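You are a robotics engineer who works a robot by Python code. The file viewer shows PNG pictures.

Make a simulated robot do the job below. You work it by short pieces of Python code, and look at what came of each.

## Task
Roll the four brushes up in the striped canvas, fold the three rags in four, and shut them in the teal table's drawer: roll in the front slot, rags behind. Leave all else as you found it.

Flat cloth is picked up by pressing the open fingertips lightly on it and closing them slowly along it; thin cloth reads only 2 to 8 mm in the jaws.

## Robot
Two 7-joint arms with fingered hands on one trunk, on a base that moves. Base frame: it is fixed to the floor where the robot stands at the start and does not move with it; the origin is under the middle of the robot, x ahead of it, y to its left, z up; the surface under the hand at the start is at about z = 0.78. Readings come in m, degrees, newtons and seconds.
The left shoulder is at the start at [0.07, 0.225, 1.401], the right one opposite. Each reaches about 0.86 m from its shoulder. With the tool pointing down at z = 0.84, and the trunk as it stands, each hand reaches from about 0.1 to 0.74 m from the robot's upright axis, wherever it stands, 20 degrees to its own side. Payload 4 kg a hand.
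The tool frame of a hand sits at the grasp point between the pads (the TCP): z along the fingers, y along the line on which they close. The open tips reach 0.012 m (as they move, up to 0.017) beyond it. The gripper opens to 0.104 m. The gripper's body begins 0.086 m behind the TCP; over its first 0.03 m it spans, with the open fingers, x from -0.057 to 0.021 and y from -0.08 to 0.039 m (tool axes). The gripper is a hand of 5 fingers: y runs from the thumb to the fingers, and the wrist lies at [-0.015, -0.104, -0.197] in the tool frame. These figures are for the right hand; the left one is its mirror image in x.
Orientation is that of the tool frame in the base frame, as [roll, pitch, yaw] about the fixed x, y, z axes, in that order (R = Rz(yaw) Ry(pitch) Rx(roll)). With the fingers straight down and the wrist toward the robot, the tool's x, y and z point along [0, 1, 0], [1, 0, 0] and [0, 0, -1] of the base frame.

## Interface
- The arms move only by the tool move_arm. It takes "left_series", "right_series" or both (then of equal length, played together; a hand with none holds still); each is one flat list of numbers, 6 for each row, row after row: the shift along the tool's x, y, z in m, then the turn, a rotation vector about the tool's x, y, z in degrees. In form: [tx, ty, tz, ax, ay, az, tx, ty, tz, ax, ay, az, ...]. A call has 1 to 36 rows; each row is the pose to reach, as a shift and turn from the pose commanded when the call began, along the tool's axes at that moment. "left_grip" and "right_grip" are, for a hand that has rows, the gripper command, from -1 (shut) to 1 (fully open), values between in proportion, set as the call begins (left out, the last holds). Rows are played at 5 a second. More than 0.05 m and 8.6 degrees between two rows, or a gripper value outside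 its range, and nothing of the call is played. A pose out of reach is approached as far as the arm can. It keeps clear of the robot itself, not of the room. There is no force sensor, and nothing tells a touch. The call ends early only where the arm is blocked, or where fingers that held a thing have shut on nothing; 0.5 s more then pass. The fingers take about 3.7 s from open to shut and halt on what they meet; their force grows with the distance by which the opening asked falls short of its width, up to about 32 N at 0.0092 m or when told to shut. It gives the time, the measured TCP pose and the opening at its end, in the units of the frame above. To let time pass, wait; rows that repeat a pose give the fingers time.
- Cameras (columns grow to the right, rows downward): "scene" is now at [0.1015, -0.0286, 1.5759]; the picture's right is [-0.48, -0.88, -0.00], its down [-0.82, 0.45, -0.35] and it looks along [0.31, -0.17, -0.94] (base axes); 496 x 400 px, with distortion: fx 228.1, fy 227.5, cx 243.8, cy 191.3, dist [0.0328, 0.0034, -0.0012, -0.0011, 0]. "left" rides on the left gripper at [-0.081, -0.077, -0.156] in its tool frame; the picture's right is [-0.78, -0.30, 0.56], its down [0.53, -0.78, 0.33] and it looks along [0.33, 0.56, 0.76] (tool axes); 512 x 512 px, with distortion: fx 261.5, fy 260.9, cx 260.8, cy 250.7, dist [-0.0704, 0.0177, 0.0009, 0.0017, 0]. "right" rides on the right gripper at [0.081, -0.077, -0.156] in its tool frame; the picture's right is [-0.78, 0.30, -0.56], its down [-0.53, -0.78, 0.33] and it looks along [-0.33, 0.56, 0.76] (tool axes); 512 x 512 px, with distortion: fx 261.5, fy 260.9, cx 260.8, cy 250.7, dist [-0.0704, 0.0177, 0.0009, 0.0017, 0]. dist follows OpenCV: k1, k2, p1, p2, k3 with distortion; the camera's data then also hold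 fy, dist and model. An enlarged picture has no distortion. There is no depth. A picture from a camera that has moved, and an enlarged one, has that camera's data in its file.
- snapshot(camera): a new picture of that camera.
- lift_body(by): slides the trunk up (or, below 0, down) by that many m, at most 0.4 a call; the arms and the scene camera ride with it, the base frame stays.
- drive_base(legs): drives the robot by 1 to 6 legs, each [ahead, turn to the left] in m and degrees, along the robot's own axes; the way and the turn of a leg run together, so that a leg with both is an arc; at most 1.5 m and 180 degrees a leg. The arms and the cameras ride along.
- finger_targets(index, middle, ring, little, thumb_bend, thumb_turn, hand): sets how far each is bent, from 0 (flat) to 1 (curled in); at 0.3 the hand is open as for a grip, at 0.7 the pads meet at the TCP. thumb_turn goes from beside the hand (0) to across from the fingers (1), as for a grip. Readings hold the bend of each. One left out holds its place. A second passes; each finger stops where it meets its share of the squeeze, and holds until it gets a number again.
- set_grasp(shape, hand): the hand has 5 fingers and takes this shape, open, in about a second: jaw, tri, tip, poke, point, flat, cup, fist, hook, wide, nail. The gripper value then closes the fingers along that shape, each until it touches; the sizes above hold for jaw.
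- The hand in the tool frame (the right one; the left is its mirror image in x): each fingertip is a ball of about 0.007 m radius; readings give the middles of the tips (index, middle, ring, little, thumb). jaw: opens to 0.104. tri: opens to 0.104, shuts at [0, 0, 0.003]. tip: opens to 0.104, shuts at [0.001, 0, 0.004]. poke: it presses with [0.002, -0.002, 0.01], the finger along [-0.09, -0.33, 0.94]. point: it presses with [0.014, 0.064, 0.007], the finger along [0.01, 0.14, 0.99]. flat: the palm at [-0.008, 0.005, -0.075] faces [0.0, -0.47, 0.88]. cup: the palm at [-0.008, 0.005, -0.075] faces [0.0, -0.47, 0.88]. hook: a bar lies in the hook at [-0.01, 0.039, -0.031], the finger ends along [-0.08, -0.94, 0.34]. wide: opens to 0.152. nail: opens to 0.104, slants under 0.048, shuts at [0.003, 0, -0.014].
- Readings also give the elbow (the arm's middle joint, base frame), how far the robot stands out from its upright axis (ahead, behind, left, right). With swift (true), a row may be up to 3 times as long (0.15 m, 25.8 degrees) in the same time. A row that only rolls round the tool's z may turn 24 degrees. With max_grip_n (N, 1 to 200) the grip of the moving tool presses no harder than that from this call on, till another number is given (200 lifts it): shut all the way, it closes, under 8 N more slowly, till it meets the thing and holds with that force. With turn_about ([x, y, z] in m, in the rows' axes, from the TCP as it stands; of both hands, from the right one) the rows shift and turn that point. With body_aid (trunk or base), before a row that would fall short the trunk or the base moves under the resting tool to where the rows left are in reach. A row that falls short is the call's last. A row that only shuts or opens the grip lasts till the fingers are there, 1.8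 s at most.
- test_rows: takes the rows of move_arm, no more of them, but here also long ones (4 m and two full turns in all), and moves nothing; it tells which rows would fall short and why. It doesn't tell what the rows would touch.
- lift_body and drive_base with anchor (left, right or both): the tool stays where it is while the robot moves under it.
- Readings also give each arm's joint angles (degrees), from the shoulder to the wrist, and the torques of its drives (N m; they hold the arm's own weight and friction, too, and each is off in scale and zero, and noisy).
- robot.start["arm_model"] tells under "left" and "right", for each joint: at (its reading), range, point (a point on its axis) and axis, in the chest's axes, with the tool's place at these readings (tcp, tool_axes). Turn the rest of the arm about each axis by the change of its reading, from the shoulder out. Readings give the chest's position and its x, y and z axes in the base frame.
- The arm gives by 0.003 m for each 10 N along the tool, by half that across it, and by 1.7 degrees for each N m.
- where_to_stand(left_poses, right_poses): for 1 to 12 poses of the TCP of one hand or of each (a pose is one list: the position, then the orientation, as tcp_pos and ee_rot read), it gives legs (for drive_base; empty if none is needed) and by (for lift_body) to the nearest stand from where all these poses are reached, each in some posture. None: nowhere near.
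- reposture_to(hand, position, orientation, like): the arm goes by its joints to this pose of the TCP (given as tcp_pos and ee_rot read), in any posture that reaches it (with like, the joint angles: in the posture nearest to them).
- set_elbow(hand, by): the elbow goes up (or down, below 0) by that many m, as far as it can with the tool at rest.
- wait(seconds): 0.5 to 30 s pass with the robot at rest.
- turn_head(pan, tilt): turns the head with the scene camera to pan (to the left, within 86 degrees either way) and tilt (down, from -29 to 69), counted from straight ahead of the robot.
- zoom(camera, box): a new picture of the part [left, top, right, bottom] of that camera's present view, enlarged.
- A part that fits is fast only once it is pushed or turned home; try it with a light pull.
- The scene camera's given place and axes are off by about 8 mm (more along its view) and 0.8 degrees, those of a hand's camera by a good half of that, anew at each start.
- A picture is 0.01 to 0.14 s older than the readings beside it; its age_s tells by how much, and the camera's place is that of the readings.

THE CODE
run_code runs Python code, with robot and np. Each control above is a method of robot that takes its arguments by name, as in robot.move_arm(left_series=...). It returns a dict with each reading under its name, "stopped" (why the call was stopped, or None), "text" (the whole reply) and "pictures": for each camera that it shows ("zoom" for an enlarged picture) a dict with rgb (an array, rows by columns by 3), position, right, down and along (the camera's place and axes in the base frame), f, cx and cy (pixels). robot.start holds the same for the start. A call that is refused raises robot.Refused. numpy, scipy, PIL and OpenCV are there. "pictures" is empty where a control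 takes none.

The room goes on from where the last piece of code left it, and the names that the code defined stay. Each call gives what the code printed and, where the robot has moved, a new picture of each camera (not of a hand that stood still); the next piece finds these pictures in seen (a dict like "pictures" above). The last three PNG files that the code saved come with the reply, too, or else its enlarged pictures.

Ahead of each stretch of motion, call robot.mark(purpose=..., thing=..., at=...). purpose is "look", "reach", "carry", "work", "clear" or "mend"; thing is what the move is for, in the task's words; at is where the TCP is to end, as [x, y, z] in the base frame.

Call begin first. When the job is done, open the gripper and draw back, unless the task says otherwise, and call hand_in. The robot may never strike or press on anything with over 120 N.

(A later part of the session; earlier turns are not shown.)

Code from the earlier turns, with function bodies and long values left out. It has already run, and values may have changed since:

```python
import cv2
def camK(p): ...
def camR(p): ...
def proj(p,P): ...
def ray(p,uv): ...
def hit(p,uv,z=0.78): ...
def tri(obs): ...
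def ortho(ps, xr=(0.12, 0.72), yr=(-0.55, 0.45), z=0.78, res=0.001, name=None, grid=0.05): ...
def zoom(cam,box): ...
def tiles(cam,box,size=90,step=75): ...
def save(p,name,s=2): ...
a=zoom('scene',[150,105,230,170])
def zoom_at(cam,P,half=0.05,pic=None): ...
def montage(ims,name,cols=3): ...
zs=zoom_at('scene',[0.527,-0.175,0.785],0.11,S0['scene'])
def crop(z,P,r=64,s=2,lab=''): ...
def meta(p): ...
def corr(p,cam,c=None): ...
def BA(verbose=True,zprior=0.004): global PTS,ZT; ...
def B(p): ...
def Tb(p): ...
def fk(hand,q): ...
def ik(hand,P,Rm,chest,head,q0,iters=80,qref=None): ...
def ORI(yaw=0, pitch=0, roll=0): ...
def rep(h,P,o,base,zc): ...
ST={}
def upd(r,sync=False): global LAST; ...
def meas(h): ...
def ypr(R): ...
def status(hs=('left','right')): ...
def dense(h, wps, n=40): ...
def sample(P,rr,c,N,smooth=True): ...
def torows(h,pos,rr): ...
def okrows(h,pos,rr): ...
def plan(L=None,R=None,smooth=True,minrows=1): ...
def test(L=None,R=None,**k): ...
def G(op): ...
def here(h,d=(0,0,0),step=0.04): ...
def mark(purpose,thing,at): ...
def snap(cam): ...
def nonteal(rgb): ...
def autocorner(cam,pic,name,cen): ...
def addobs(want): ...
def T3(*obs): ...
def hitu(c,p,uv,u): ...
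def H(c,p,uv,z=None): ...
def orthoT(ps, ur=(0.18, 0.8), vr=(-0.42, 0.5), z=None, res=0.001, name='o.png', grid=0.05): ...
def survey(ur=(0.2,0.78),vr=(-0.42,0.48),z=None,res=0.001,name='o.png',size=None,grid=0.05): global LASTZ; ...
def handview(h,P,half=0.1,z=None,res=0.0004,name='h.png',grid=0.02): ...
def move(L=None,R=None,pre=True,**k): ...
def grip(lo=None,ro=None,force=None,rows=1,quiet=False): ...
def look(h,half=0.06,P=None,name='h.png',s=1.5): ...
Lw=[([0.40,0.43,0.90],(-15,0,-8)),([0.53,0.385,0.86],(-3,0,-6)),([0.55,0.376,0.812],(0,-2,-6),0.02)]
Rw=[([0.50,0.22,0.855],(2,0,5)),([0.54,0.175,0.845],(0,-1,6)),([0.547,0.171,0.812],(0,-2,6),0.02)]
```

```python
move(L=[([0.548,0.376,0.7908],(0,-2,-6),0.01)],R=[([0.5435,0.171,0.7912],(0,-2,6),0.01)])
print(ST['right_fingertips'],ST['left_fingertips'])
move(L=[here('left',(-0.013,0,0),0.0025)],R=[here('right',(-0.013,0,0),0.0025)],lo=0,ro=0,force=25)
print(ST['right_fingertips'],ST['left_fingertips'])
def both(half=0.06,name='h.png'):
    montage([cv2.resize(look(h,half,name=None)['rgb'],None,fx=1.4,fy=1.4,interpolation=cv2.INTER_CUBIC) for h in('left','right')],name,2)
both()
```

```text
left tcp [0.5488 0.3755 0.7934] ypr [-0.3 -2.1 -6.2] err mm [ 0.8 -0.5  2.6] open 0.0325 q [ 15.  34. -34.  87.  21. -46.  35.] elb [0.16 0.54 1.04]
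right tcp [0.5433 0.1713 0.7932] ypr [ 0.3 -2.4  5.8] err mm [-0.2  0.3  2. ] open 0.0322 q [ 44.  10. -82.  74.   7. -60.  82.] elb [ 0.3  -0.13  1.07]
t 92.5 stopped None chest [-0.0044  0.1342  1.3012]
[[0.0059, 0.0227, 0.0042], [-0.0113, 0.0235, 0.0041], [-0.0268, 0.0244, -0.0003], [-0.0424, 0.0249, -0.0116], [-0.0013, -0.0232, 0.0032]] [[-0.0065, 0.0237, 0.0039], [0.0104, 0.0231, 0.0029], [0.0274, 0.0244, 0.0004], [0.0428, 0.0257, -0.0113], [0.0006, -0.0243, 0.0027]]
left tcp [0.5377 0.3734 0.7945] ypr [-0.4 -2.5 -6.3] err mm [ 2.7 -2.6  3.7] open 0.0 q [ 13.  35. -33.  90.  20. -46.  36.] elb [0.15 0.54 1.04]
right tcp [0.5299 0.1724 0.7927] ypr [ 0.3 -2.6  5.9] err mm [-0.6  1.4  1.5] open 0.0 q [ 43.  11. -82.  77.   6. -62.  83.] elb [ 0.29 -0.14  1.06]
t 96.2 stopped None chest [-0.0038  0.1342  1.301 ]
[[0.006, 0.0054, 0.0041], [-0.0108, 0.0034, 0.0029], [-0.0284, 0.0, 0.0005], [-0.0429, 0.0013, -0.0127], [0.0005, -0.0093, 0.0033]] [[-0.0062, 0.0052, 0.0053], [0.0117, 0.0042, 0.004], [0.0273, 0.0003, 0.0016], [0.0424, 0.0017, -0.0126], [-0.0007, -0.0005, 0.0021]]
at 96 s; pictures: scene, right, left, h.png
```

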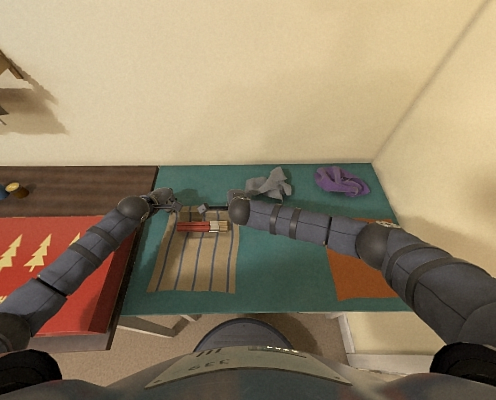

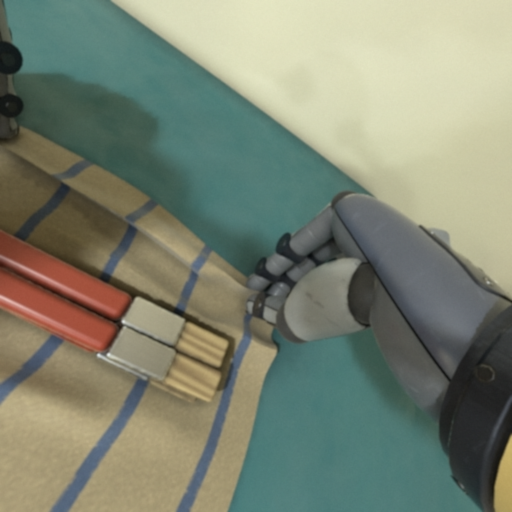

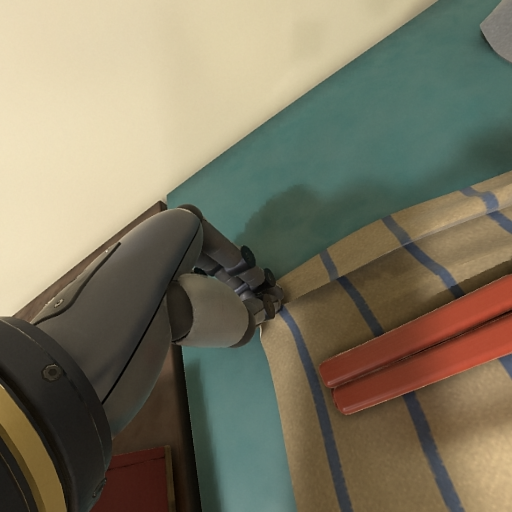

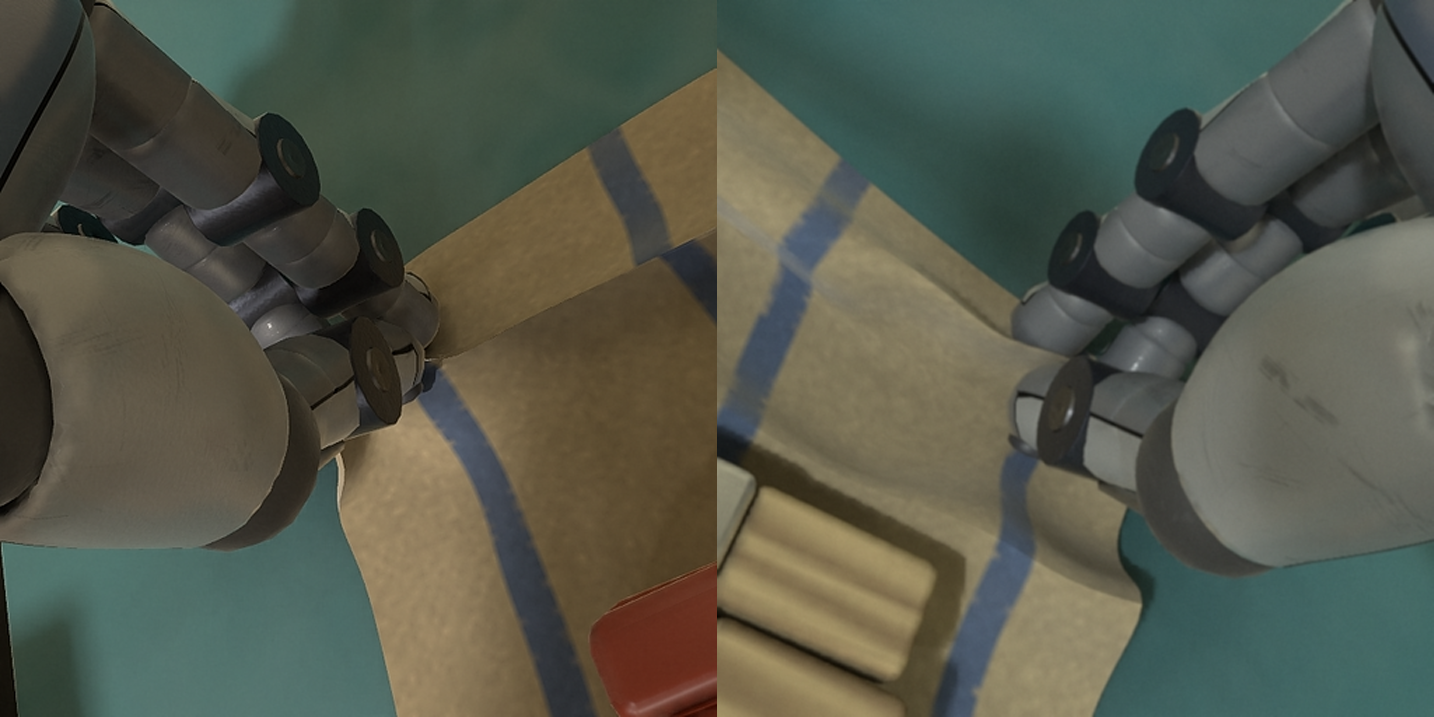

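```python
survey((0.22,0.62),(0.1,0.45),z=0.81,res=0.0005);
montage([cv2.resize(look(h,0.03,name=None)['rgb'],None,fx=1.4,fy=1.4,interpolation=cv2.INTER_CUBIC) for h in('left','right')],'h.png',2)
print(ST['left_bend'],ST['right_bend'],LAST['text'][-300:])
```

```text
[0.69, 0.71, 0.72, 0.72, 0.72, 1.0] [0.7, 0.71, 0.72, 0.72, 0.69, 1.0]  [60.0, -60.0]
trunk travel left (down, up): [-0.796, 0.144]
robot x, y, heading: [0.0199, 0.1327, -9.8]
stands out: [0.58, 0.27, 0.48, 0.34]
chest position: [0.0189, 0.1329, 1.301]
chest axes: [[0.9852, -0.1713, 0.0005], [0.1713, 0.9852, 0.0002], [-0.0006, -0.0001, 1.0]]
head pan, tilt: [0.0, 55.1]
at 96 s; pictures: o.png, h.png
```

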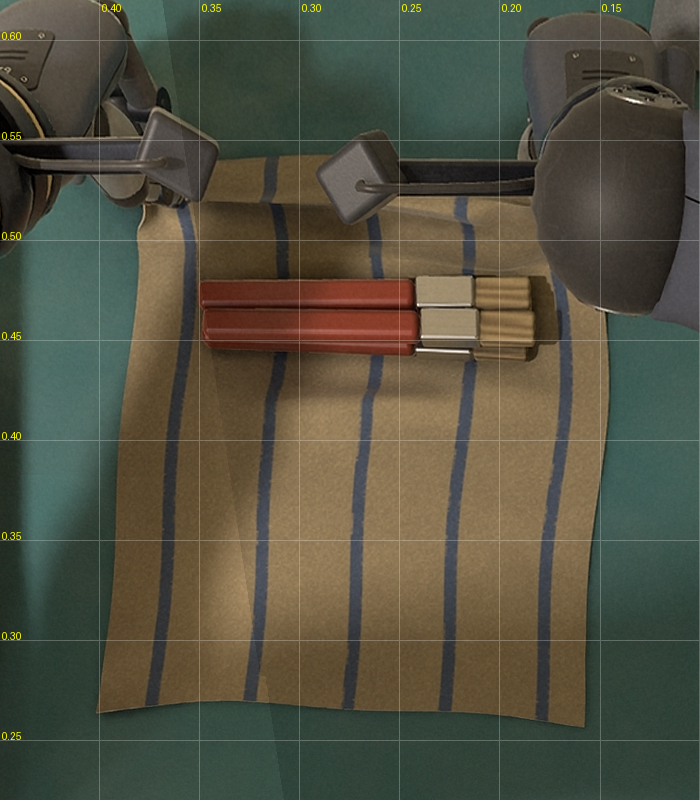

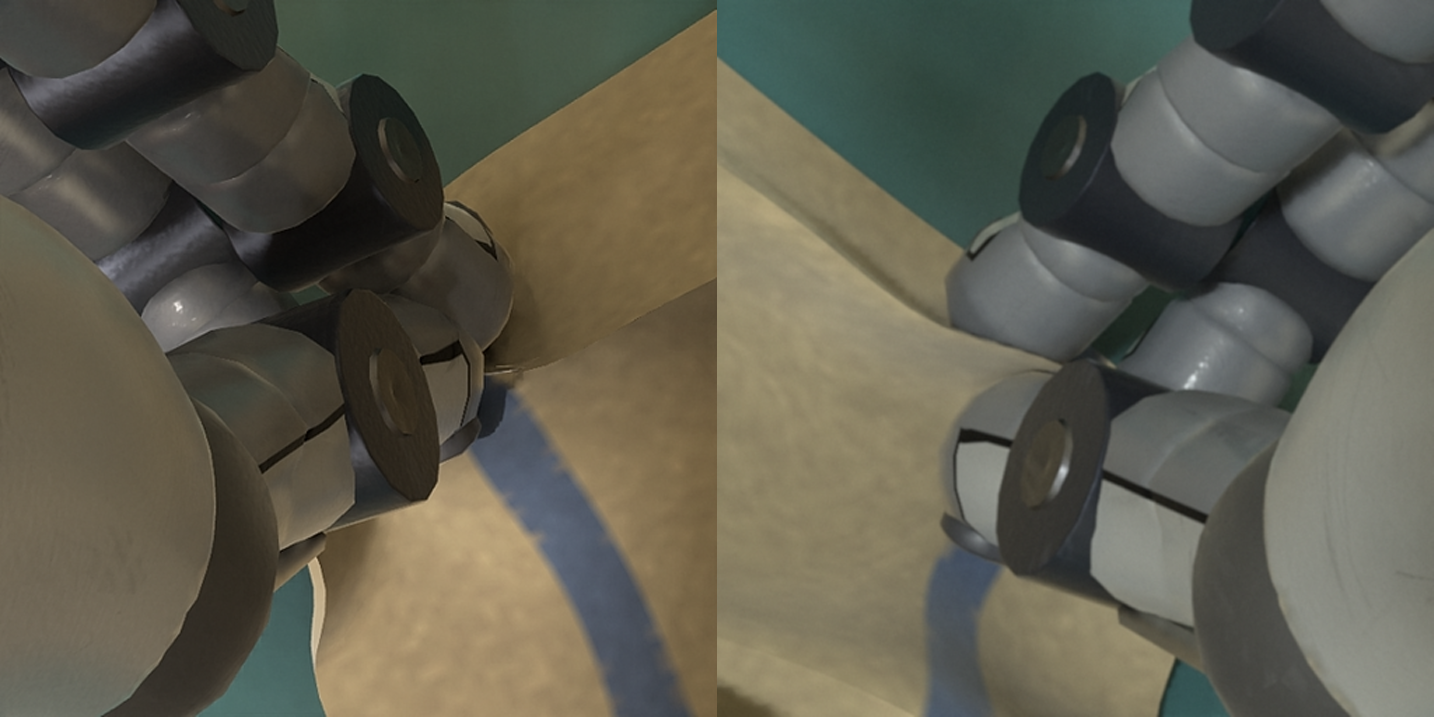

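```python
mark('work','fold the canvas edge over the brushes',[0.455,0.17,0.825])
move(L=[([0.528,0.375,0.808],(0,-5,-6),0.008),([0.515,0.375,0.822],(0,-10,-6),0.008)],R=[([0.525,0.171,0.808],(0,-5,6),0.008),([0.513,0.171,0.822],(0,-10,6),0.008)])
print(ST['right_fingertips'],ST['left_fingertips'])
both(0.08)
```

```text
left tcp [0.5155 0.3742 0.8222] ypr [ -0.1 -10.1  -6.3] err mm [ 0.5 -0.8  0.2] open 0.0 q [  4.  38. -29. 101.  10. -43.  43.] elb [0.11 0.55 1.04]
right tcp [0.5124 0.1714 0.8209] ypr [  0.3 -10.3   5.8] err mm [-0.6  0.4 -1.1] open 0.0 q [ 41.  14. -85.  87.  -5. -68.  90.] elb [ 0.28 -0.15  1.06]
t 97.9 stopped None chest [-0.0028  0.1347  1.3013]
[[0.006, 0.0054, 0.0041], [-0.0108, 0.0034, 0.0029], [-0.0284, 0.0, 0.0005], [-0.0429, 0.0013, -0.0127], [0.0005, -0.0093, 0.0033]] [[-0.0085, 0.0053, 0.0051], [0.012, 0.0051, 0.0049], [0.0273, 0.0003, 0.0016], [0.0424, 0.0017, -0.0126], [-0.0013, 0.0005, 0.0011]]
at 98 s; pictures: scene, right, left, h.png
```

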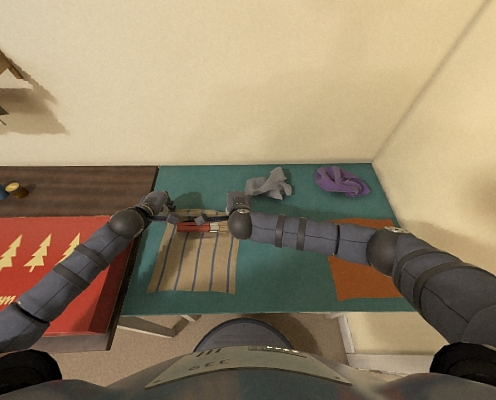

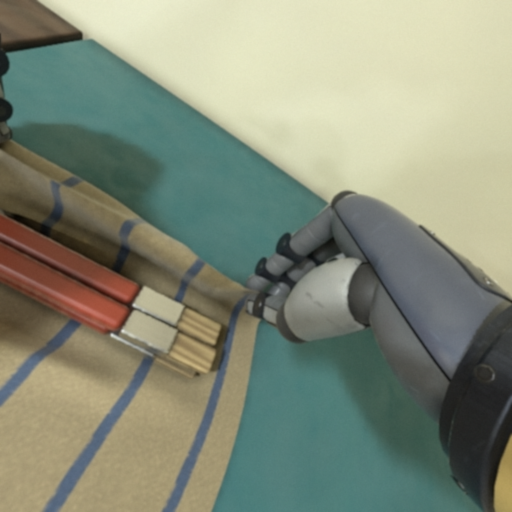

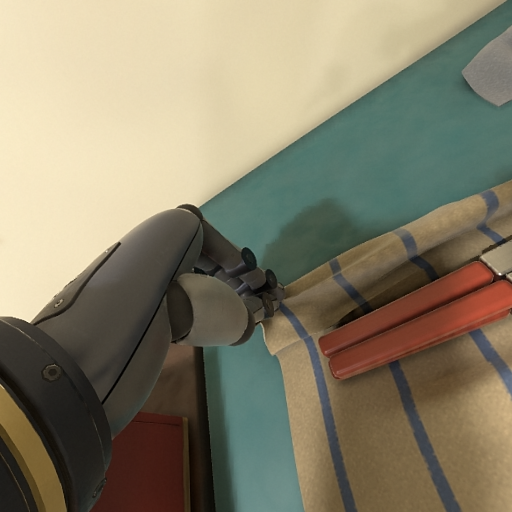

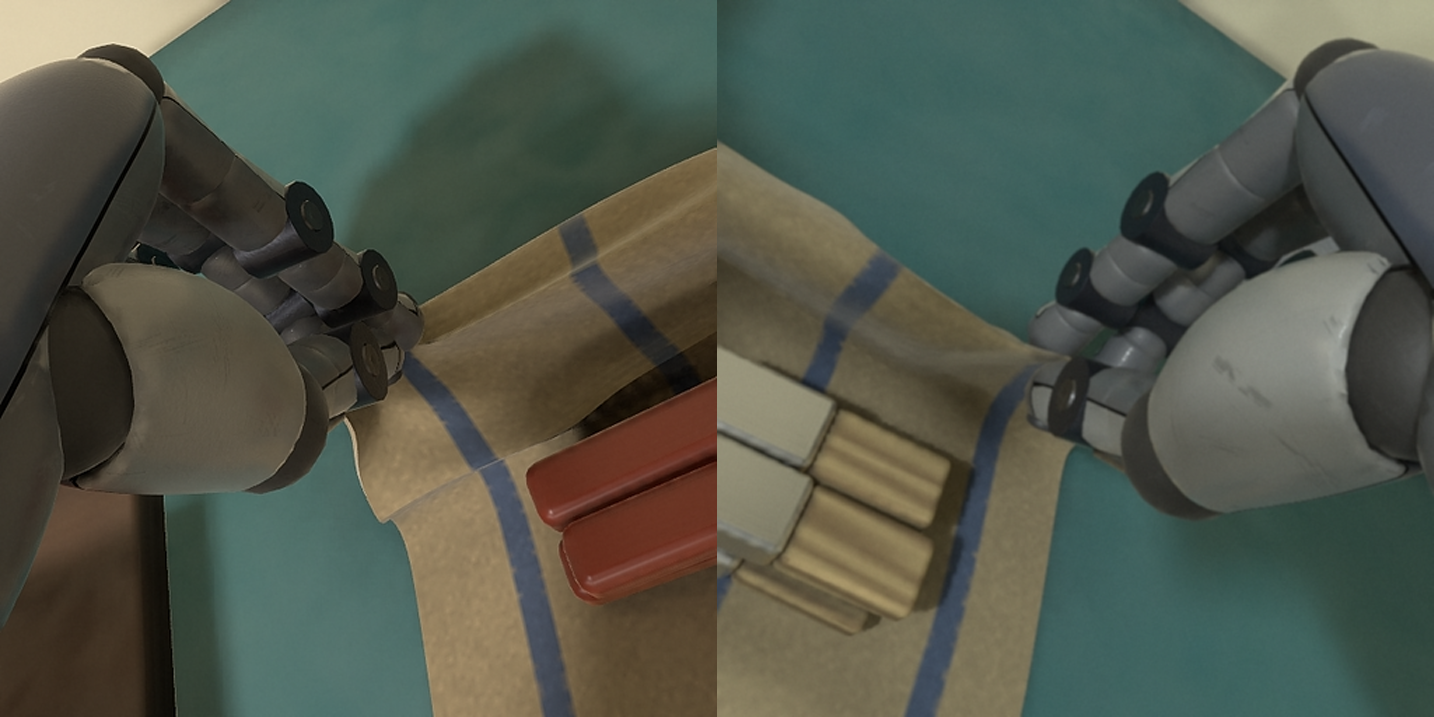

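```python
def sym(path,vl,vr,roll=6,step=0.012):
    return dict(L=[([u,vl,z],(0,p,-roll),step) for u,z,p in path],R=[([u,vr,z],(0,p,roll),step) for u,z,p in path])
move(**sym([(0.497,0.838,-18),(0.472,0.841,-30),(0.452,0.83,-40)],0.375,0.171))
both(0.08);survey((0.22,0.62),(0.1,0.45),z=0.81,res=0.0005);
```

```text
left tcp [0.4525 0.3748 0.8296] ypr [  0.  -39.9  -6.3] err mm [ 0.5 -0.2 -0.4] open 0.0 q [-25.  13.  -2. 102. -32.   0.  48.] elb [-0.05  0.43  1.  ]
right tcp [0.4513 0.1714 0.8285] ypr [  0.2 -40.2   5.9] err mm [-0.7  0.4 -1.5] open 0.0 q [ 30.  15. -97.  89. -51. -80. 110.] elb [ 0.23 -0.16  1.02]
t 100.1 stopped None chest [-0.0028  0.1347  1.3013]
at 100 s; pictures: scene, right, left, h.png, o.png
```

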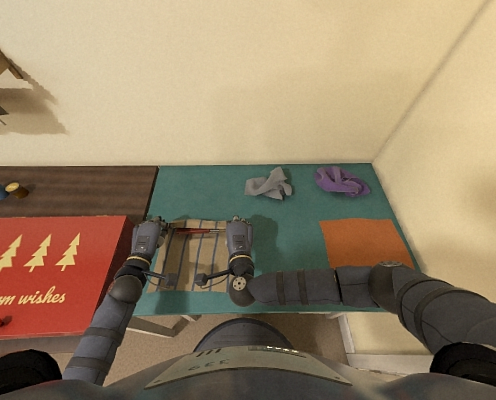

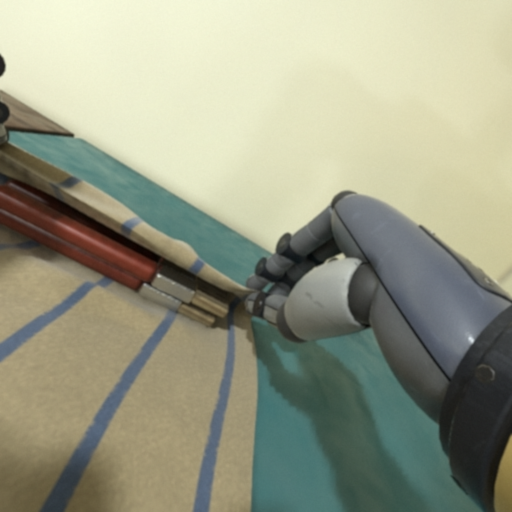

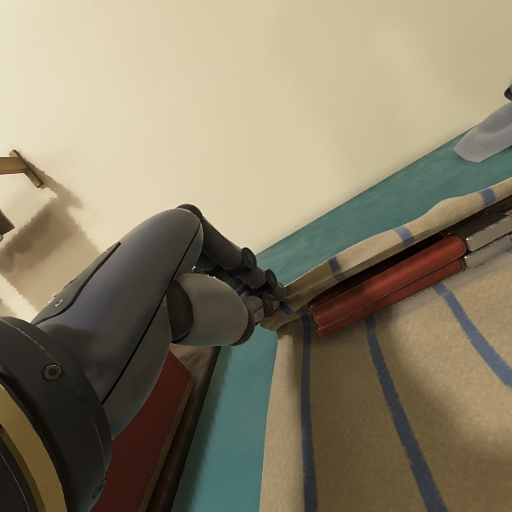

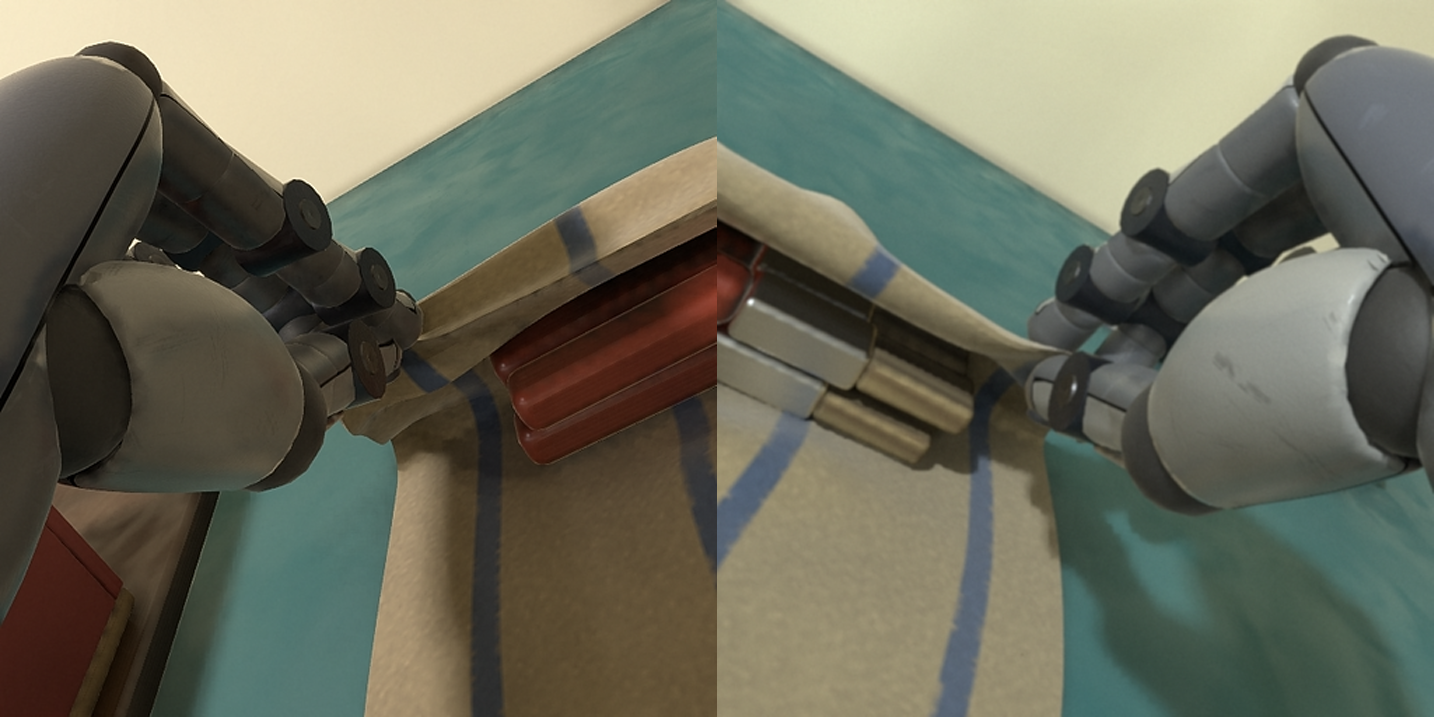

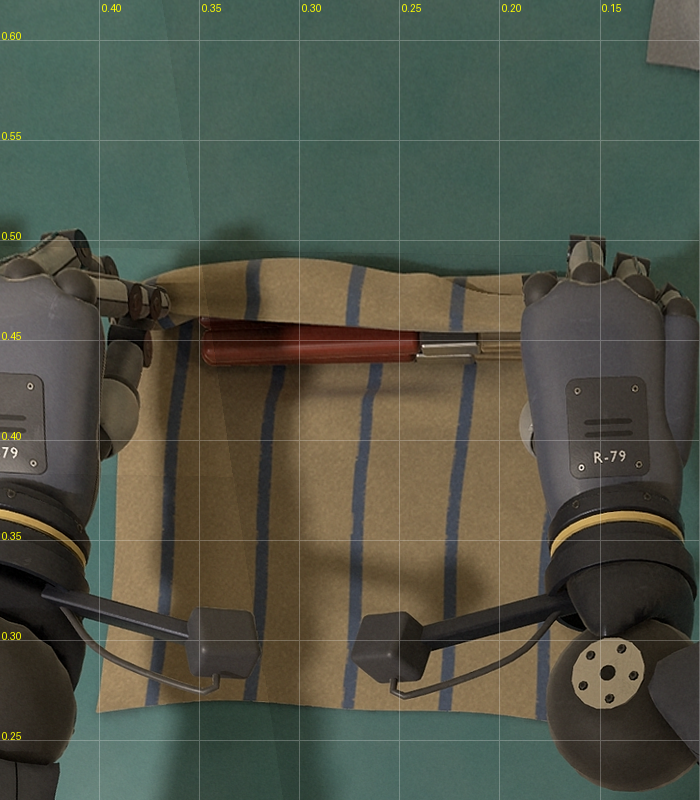

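```python
move(**sym([(0.441,0.822,-44),(0.436,0.81,-46)],0.375,0.171,step=0.006))
both(0.09);survey((0.22,0.62),(0.1,0.45),z=0.81,res=0.0005);
```

```text
left tcp [0.4363 0.3735 0.81  ] ypr [ -0.1 -46.2  -5.9] err mm [ 0.3 -1.5  0. ] open 0.0 q [-26.   3.   6.  95. -34.  18.  41.] elb [-0.06  0.38  1.  ]
right tcp [0.4353 0.1715 0.809 ] ypr [  0.1 -46.    6.1] err mm [-0.7  0.5 -1. ] open 0.0 q [  27.   12. -100.   81.  -60.  -82.  117.] elb [ 0.21 -0.14  1.01]
t 101.7 stopped None chest [-0.0033  0.1343  1.3014]
at 102 s; pictures: scene, right, left, h.png, o.png
```

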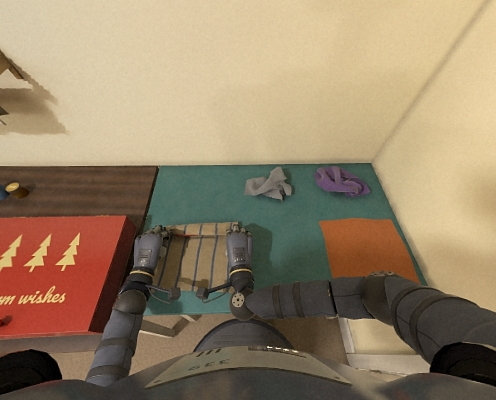

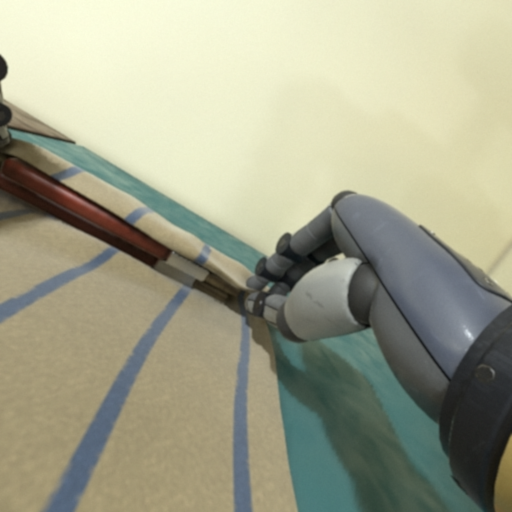

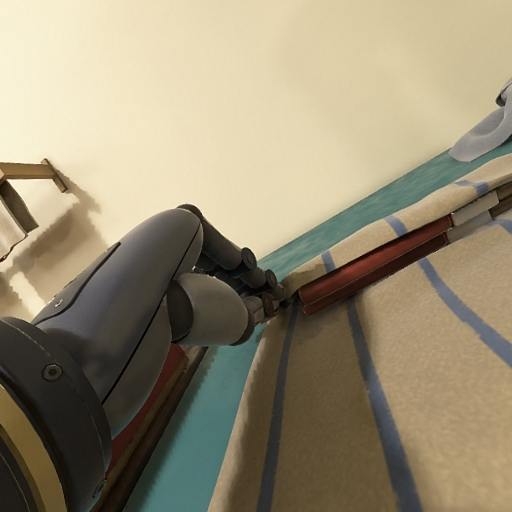

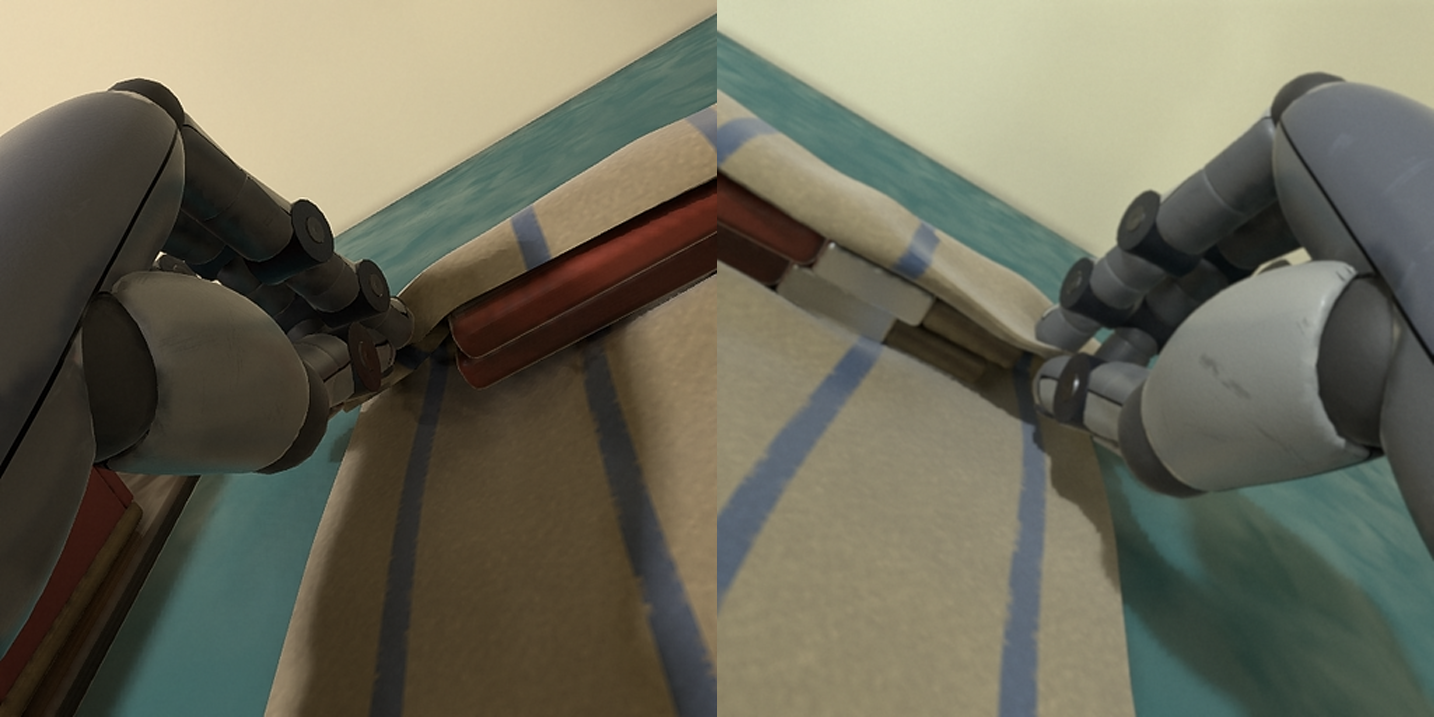

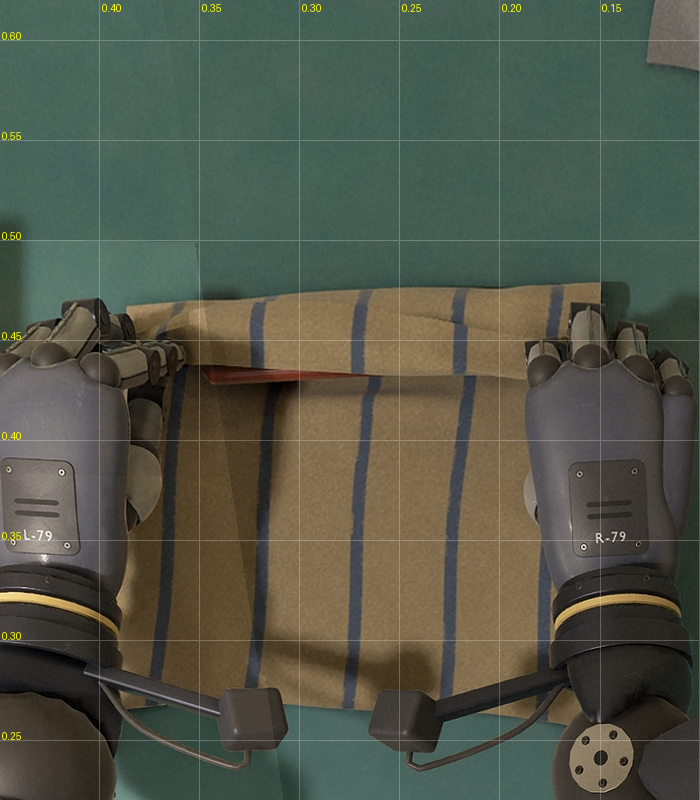

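```python
grip(lo=0.022)
mark('work','roll the canvas round the brushes',[0.452,0.29,0.8])
move(L=[([0.424,0.378,0.826],(0,-44,-6),0.012),([0.42,0.36,0.86],(0,-25,-10),0.025)],lo=0.03)
both(0.09);survey((0.22,0.62),(0.1,0.45),z=0.81,res=0.0005);
```

```text
left open 0.0211 err [ 0.3 -0.3 -0.2] tips [[-6.2, 17.8, 3.2], [11.2, 18.7, 3.8], [27.2, 18.4, -0.1], [42.8, 21.3, -12.1], [0.4, -19.2, 2.9]] t 102.9
left tcp [0.4202 0.3591 0.8599] ypr [ -0.2 -25.2  -9.8] err mm [ 0.2 -0.9 -0.1] open 0.0279 q [-25.  36. -16. 118. -18. -27.  57.] elb [-0.03  0.55  1.05]
t 104.6 stopped None chest [-0.0031  0.1343  1.3013]
at 105 s; pictures: scene, left, h.png, o.png
```

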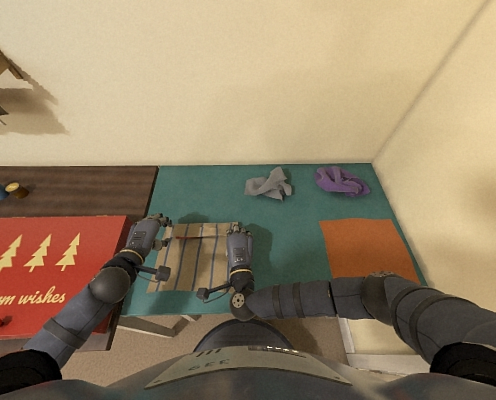

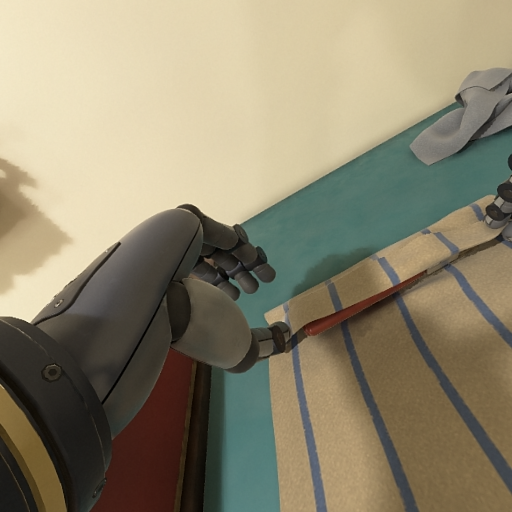

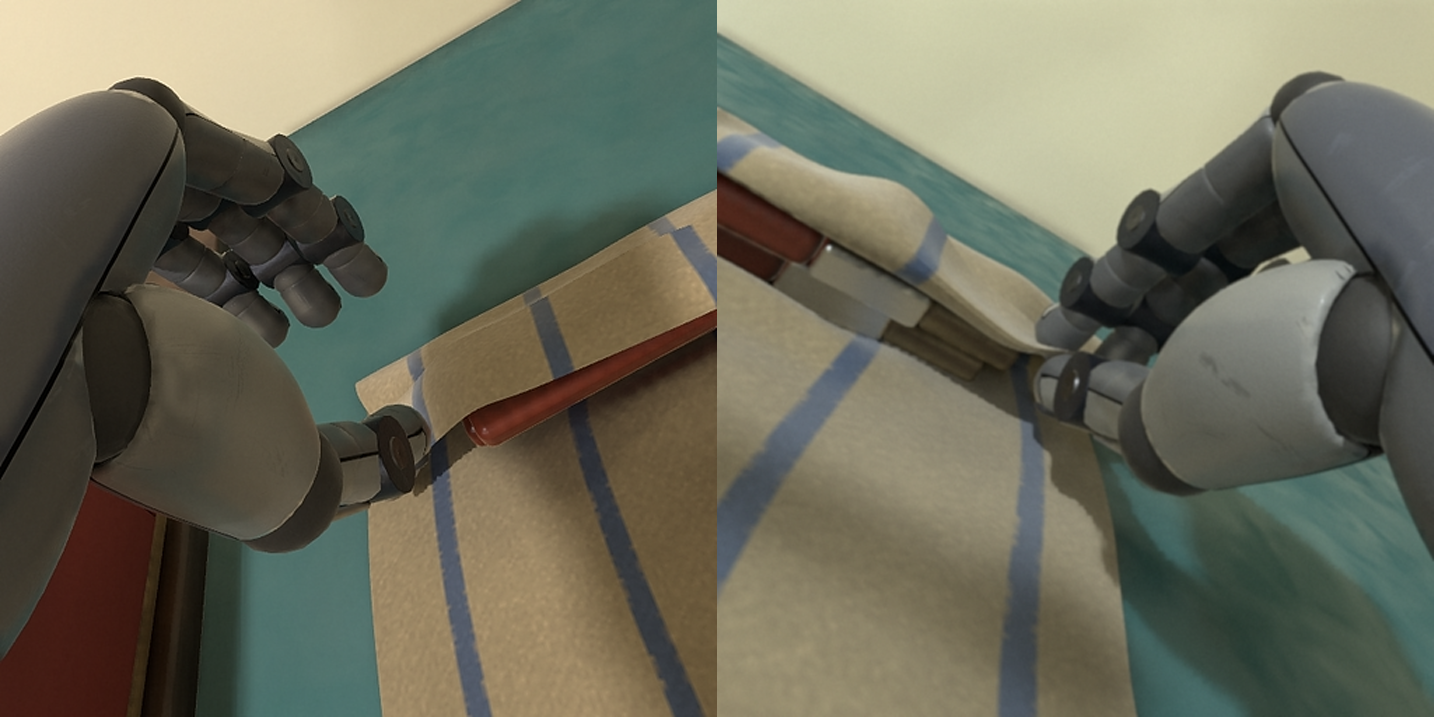

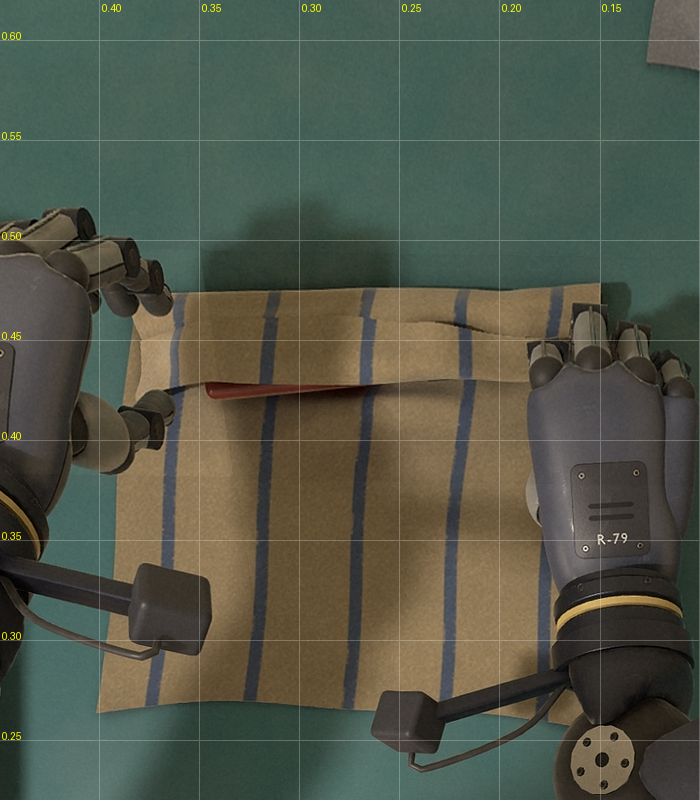

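```python
grip(ro=0.022,quiet=True)
move(R=[([0.424,0.168,0.828],(0,-44,6),0.012)],quiet=True)
Lw=[([0.435,0.345,0.86],(0,-5,-14.5),0.025),([0.45,0.337,0.84],(0,15,-14.5),0.02)]
Rw=[([0.43,0.19,0.86],(0,-12,14.5),0.025),([0.455,0.205,0.84],(0,15,14.5),0.02)]
move(L=Lw,R=Rw,lo=0.07,ro=0.07)
both(0.1);survey((0.22,0.62),(0.1,0.45),z=0.81,res=0.0005);
```

```text
left tcp [0.4504 0.3367 0.8397] ypr [ -0.2  15.2 -14.7] err mm [ 0.4 -0.3 -0.3] open 0.0719 q [ 13.  43. -36. 106.  38. -65.  44.] elb [0.14 0.58 1.06]
right tcp [0.4541 0.2055 0.8386] ypr [ 0.4 14.8 14.4] err mm [-0.9  0.5 -1.4] open 0.0713 q [ 42.  13. -77.  90.  26. -71.  80.] elb [ 0.29 -0.15  1.06]
t 108.9 stopped None chest [-0.0032  0.1346  1.3013]
at 109 s; pictures: scene, right, left, h.png, o.png
```

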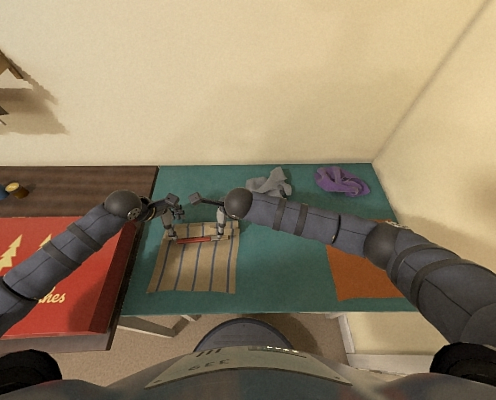

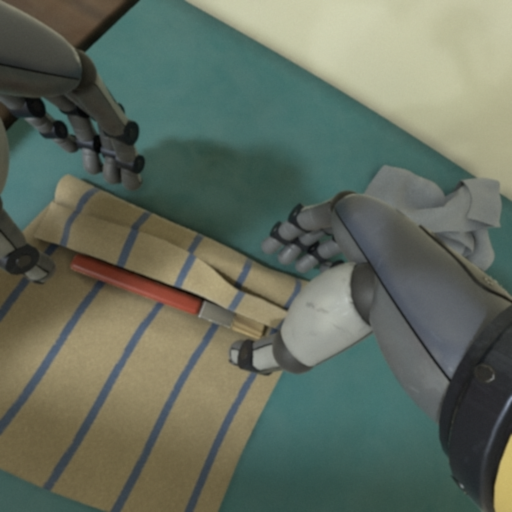

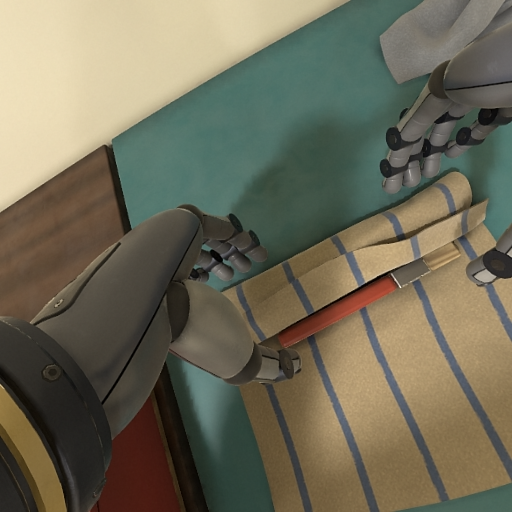

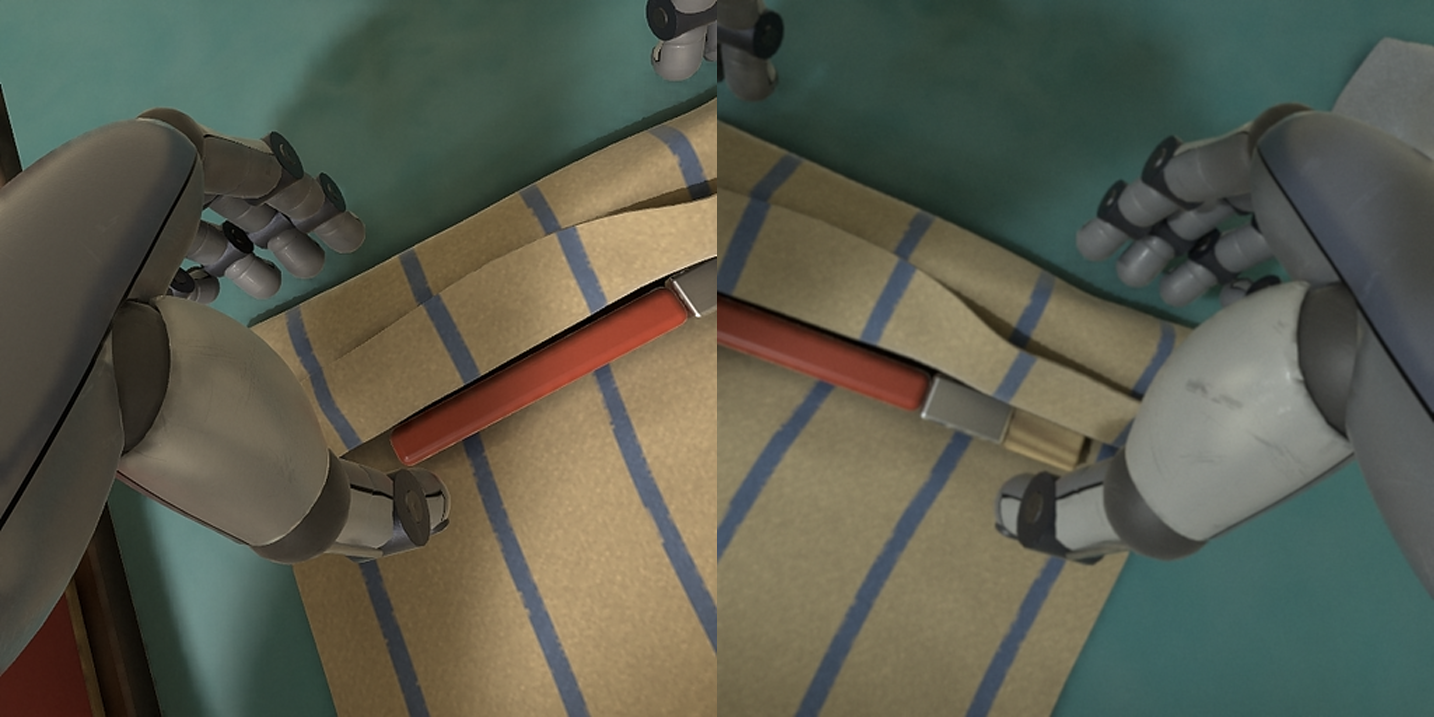

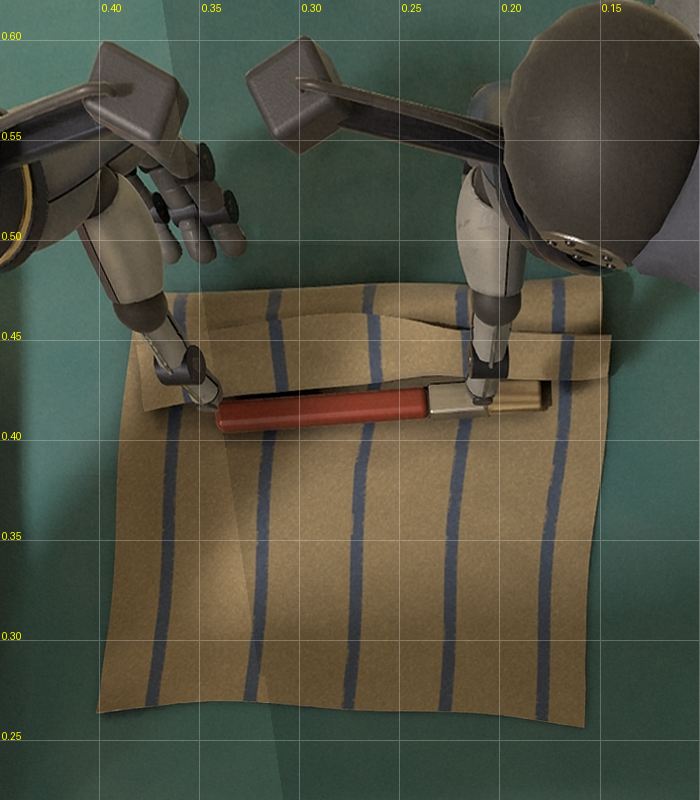

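```python
import matplotlib; matplotlib.use('Agg'); import matplotlib.pyplot as plt
def views_at(P,half,cams=('scene','left','right')):
    V=[]
    for c in cams:
        p=snap(c);V.append((c,zoom_at(c,B(P),half,corr(p,c))))
    return V
def sweep(V,ur,vr,zs,res=0.0005,win=5):
    cost=[];ims=[]
    for z in zs:
        G_=[];M=[]
        for c,p in V:
            o=orthoT([(c,p)],ur,vr,z,res,None).astype(np.float32);M.append(o.sum(2)>0)
            g=np.log(o+8);g=np.dstack([g.mean(2),1.5*(g[...,0]-g[...,2]),1.5*(g[...,0]-g[...,1])])
            g=cv2.GaussianBlur(g,(0,0),1.0);G_.append(g-cv2.GaussianBlur(g,(0,0),win))
            if c==V[0][0] and p is V[0][1]: ims.append(o)
        sc=[]
        for i in range(len(V)):
            for j in range(i):
                b=lambda a:cv2.GaussianBlur(a.sum(2),(0,0),win)
                sc.append(np.where(M[i]&M[j],b(G_[i]*G_[j])/np.sqrt((b(G_[i]**2)+1e-5)*(b(G_[j]**2)+1e-5)),0))
        sc=np.sort(np.array(sc),0);cost.append(sc[-2:].mean(0) if len(sc)>1 else sc[0])
    cost=np.array(cost);return np.array(zs)[cost.argmax(0)],cost.max(0),cost
V=views_at([0.44,0.27,0.80],0.14)
ur,vr=(0.37,0.50),(0.13,0.41);zs=np.arange(0.778,0.83,0.001)
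Hm,Cm,cost=sweep(V,ur,vr,zs)
fig,ax=plt.subplots(3,2,figsize=(16,11))
a=ax[0,0].imshow(np.where(Cm>0.45,Hm,np.nan),extent=[vr[1],vr[0],ur[0],ur[1]],cmap='turbo',vmin=0.78,vmax=0.825);plt.colorbar(a,ax=ax[0,0])
for k,v in enumerate((0.364,0.315,0.265,0.217,0.168)):
    j=int((vr[1]-v)/0.0005);A=ax.ravel()[k+1];A.imshow(cost[::-1,::-1,j-10:j+10].mean(2),extent=[ur[0],ur[1],zs[0],zs[-1]],vmin=0,vmax=1);A.set_title('v=%.3f'%v)
plt.tight_layout();plt.savefig('a.png',dpi=85);plt.close()
```

```text
Traceback (most recent call last):
  File "code40", line 2, in <module>
    import matplotlib; matplotlib.use('Agg'); import matplotlib.pyplot as plt
    ^^^^^^^^^^^^^^^^^
ModuleNotFoundError: No module named 'matplotlib'
at 109 s; pictures: none, as the robot has not moved
```

```python
def views_at(P,half,cams=('scene','left','right')):
    V=[]
    for c in cams:
        p=snap(c);V.append((c,zoom_at(c,B(P),half,corr(p,c))))
    return V
def sweep(V,ur,vr,zs,res=0.0005,win=5):
    cost=[]
    for z in zs:
        G_=[];M=[]
        for c,p in V:
            o=orthoT([(c,p)],ur,vr,z,res,None).astype(np.float32);M.append(o.sum(2)>0)
            g=np.log(o+8);g=np.dstack([g.mean(2),1.5*(g[...,0]-g[...,2]),1.5*(g[...,0]-g[...,1])])
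            g=cv2.GaussianBlur(g,(0,0),1.0);G_.append(g-cv2.GaussianBlur(g,(0,0),win))
        sc=[]
        for i in range(len(V)):
            for j in range(i):
                b=lambda a:cv2.GaussianBlur(a.sum(2),(0,0),win)
                sc.append(np.where(M[i]&M[j],b(G_[i]*G_[j])/np.sqrt((b(G_[i]**2)+1e-5)*(b(G_[j]**2)+1e-5)),0))
        sc=np.sort(np.array(sc),0);cost.append(sc[-2:].mean(0) if len(sc)>1 else sc[0])
    cost=np.array(cost);return np.array(zs)[cost.argmax(0)],cost.max(0),cost
def profiles(cost,ur,vr,zs,vs,res=0.0005,name='a.png',s=5):
    ims=[]
    for v in vs:
        j=int((vr[1]-v)/res);c=np.clip(cost[::-1,::-1,max(0,j-10):j+10].mean(2),0,1)
        W=int((ur[1]-ur[0])*1000*s);Hh=int((zs[-1]-zs[0])*1000*s)
        im=cv2.applyColorMap((cv2.resize(c,(W,Hh))**2*255).astype(np.uint8),cv2.COLORMAP_VIRIDIS)[...,::-1].copy()
        for u in np.arange(np.ceil(ur[0]*100)/100,ur[1],0.01):
            x=int((u-ur[0])*1000*s);cv2.line(im,(x,Hh-8),(x,Hh),(255,255,255));cv2.putText(im,'%.2f'%u,(x-14,Hh-10),0,0.35,(255,255,255))
        for z in np.arange(np.ceil(zs[0]*100)/100,zs[-1],0.01):
            y=int((zs[-1]-z)*1000*s);cv2.line(im,(0,y),(W,y),(120,120,120));cv2.putText(im,'%.2f'%z,(0,y-2),0,0.35,(255,255,255))
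        cv2.putText(im,'v=%.3f'%v,(W-80,14),0,0.45,(255,120,120));ims.append(im)
    montage(ims,name,2)
V=views_at([0.44,0.27,0.80],0.14)
ur,vr=(0.37,0.50),(0.13,0.41);zs=np.arange(0.774,0.83,0.001)
Hm,Cm,cost=sweep(V,ur,vr,zs)
profiles(cost,ur,vr,zs,(0.364,0.315,0.29,0.265,0.217,0.168))
montage([cv2.resize(p['rgb'],None,fx=1.5,fy=1.5,interpolation=cv2.INTER_CUBIC) for c,p in V[1:]],'b.png',2)
```

```text
at 109 s; pictures: a.png, b.png
```

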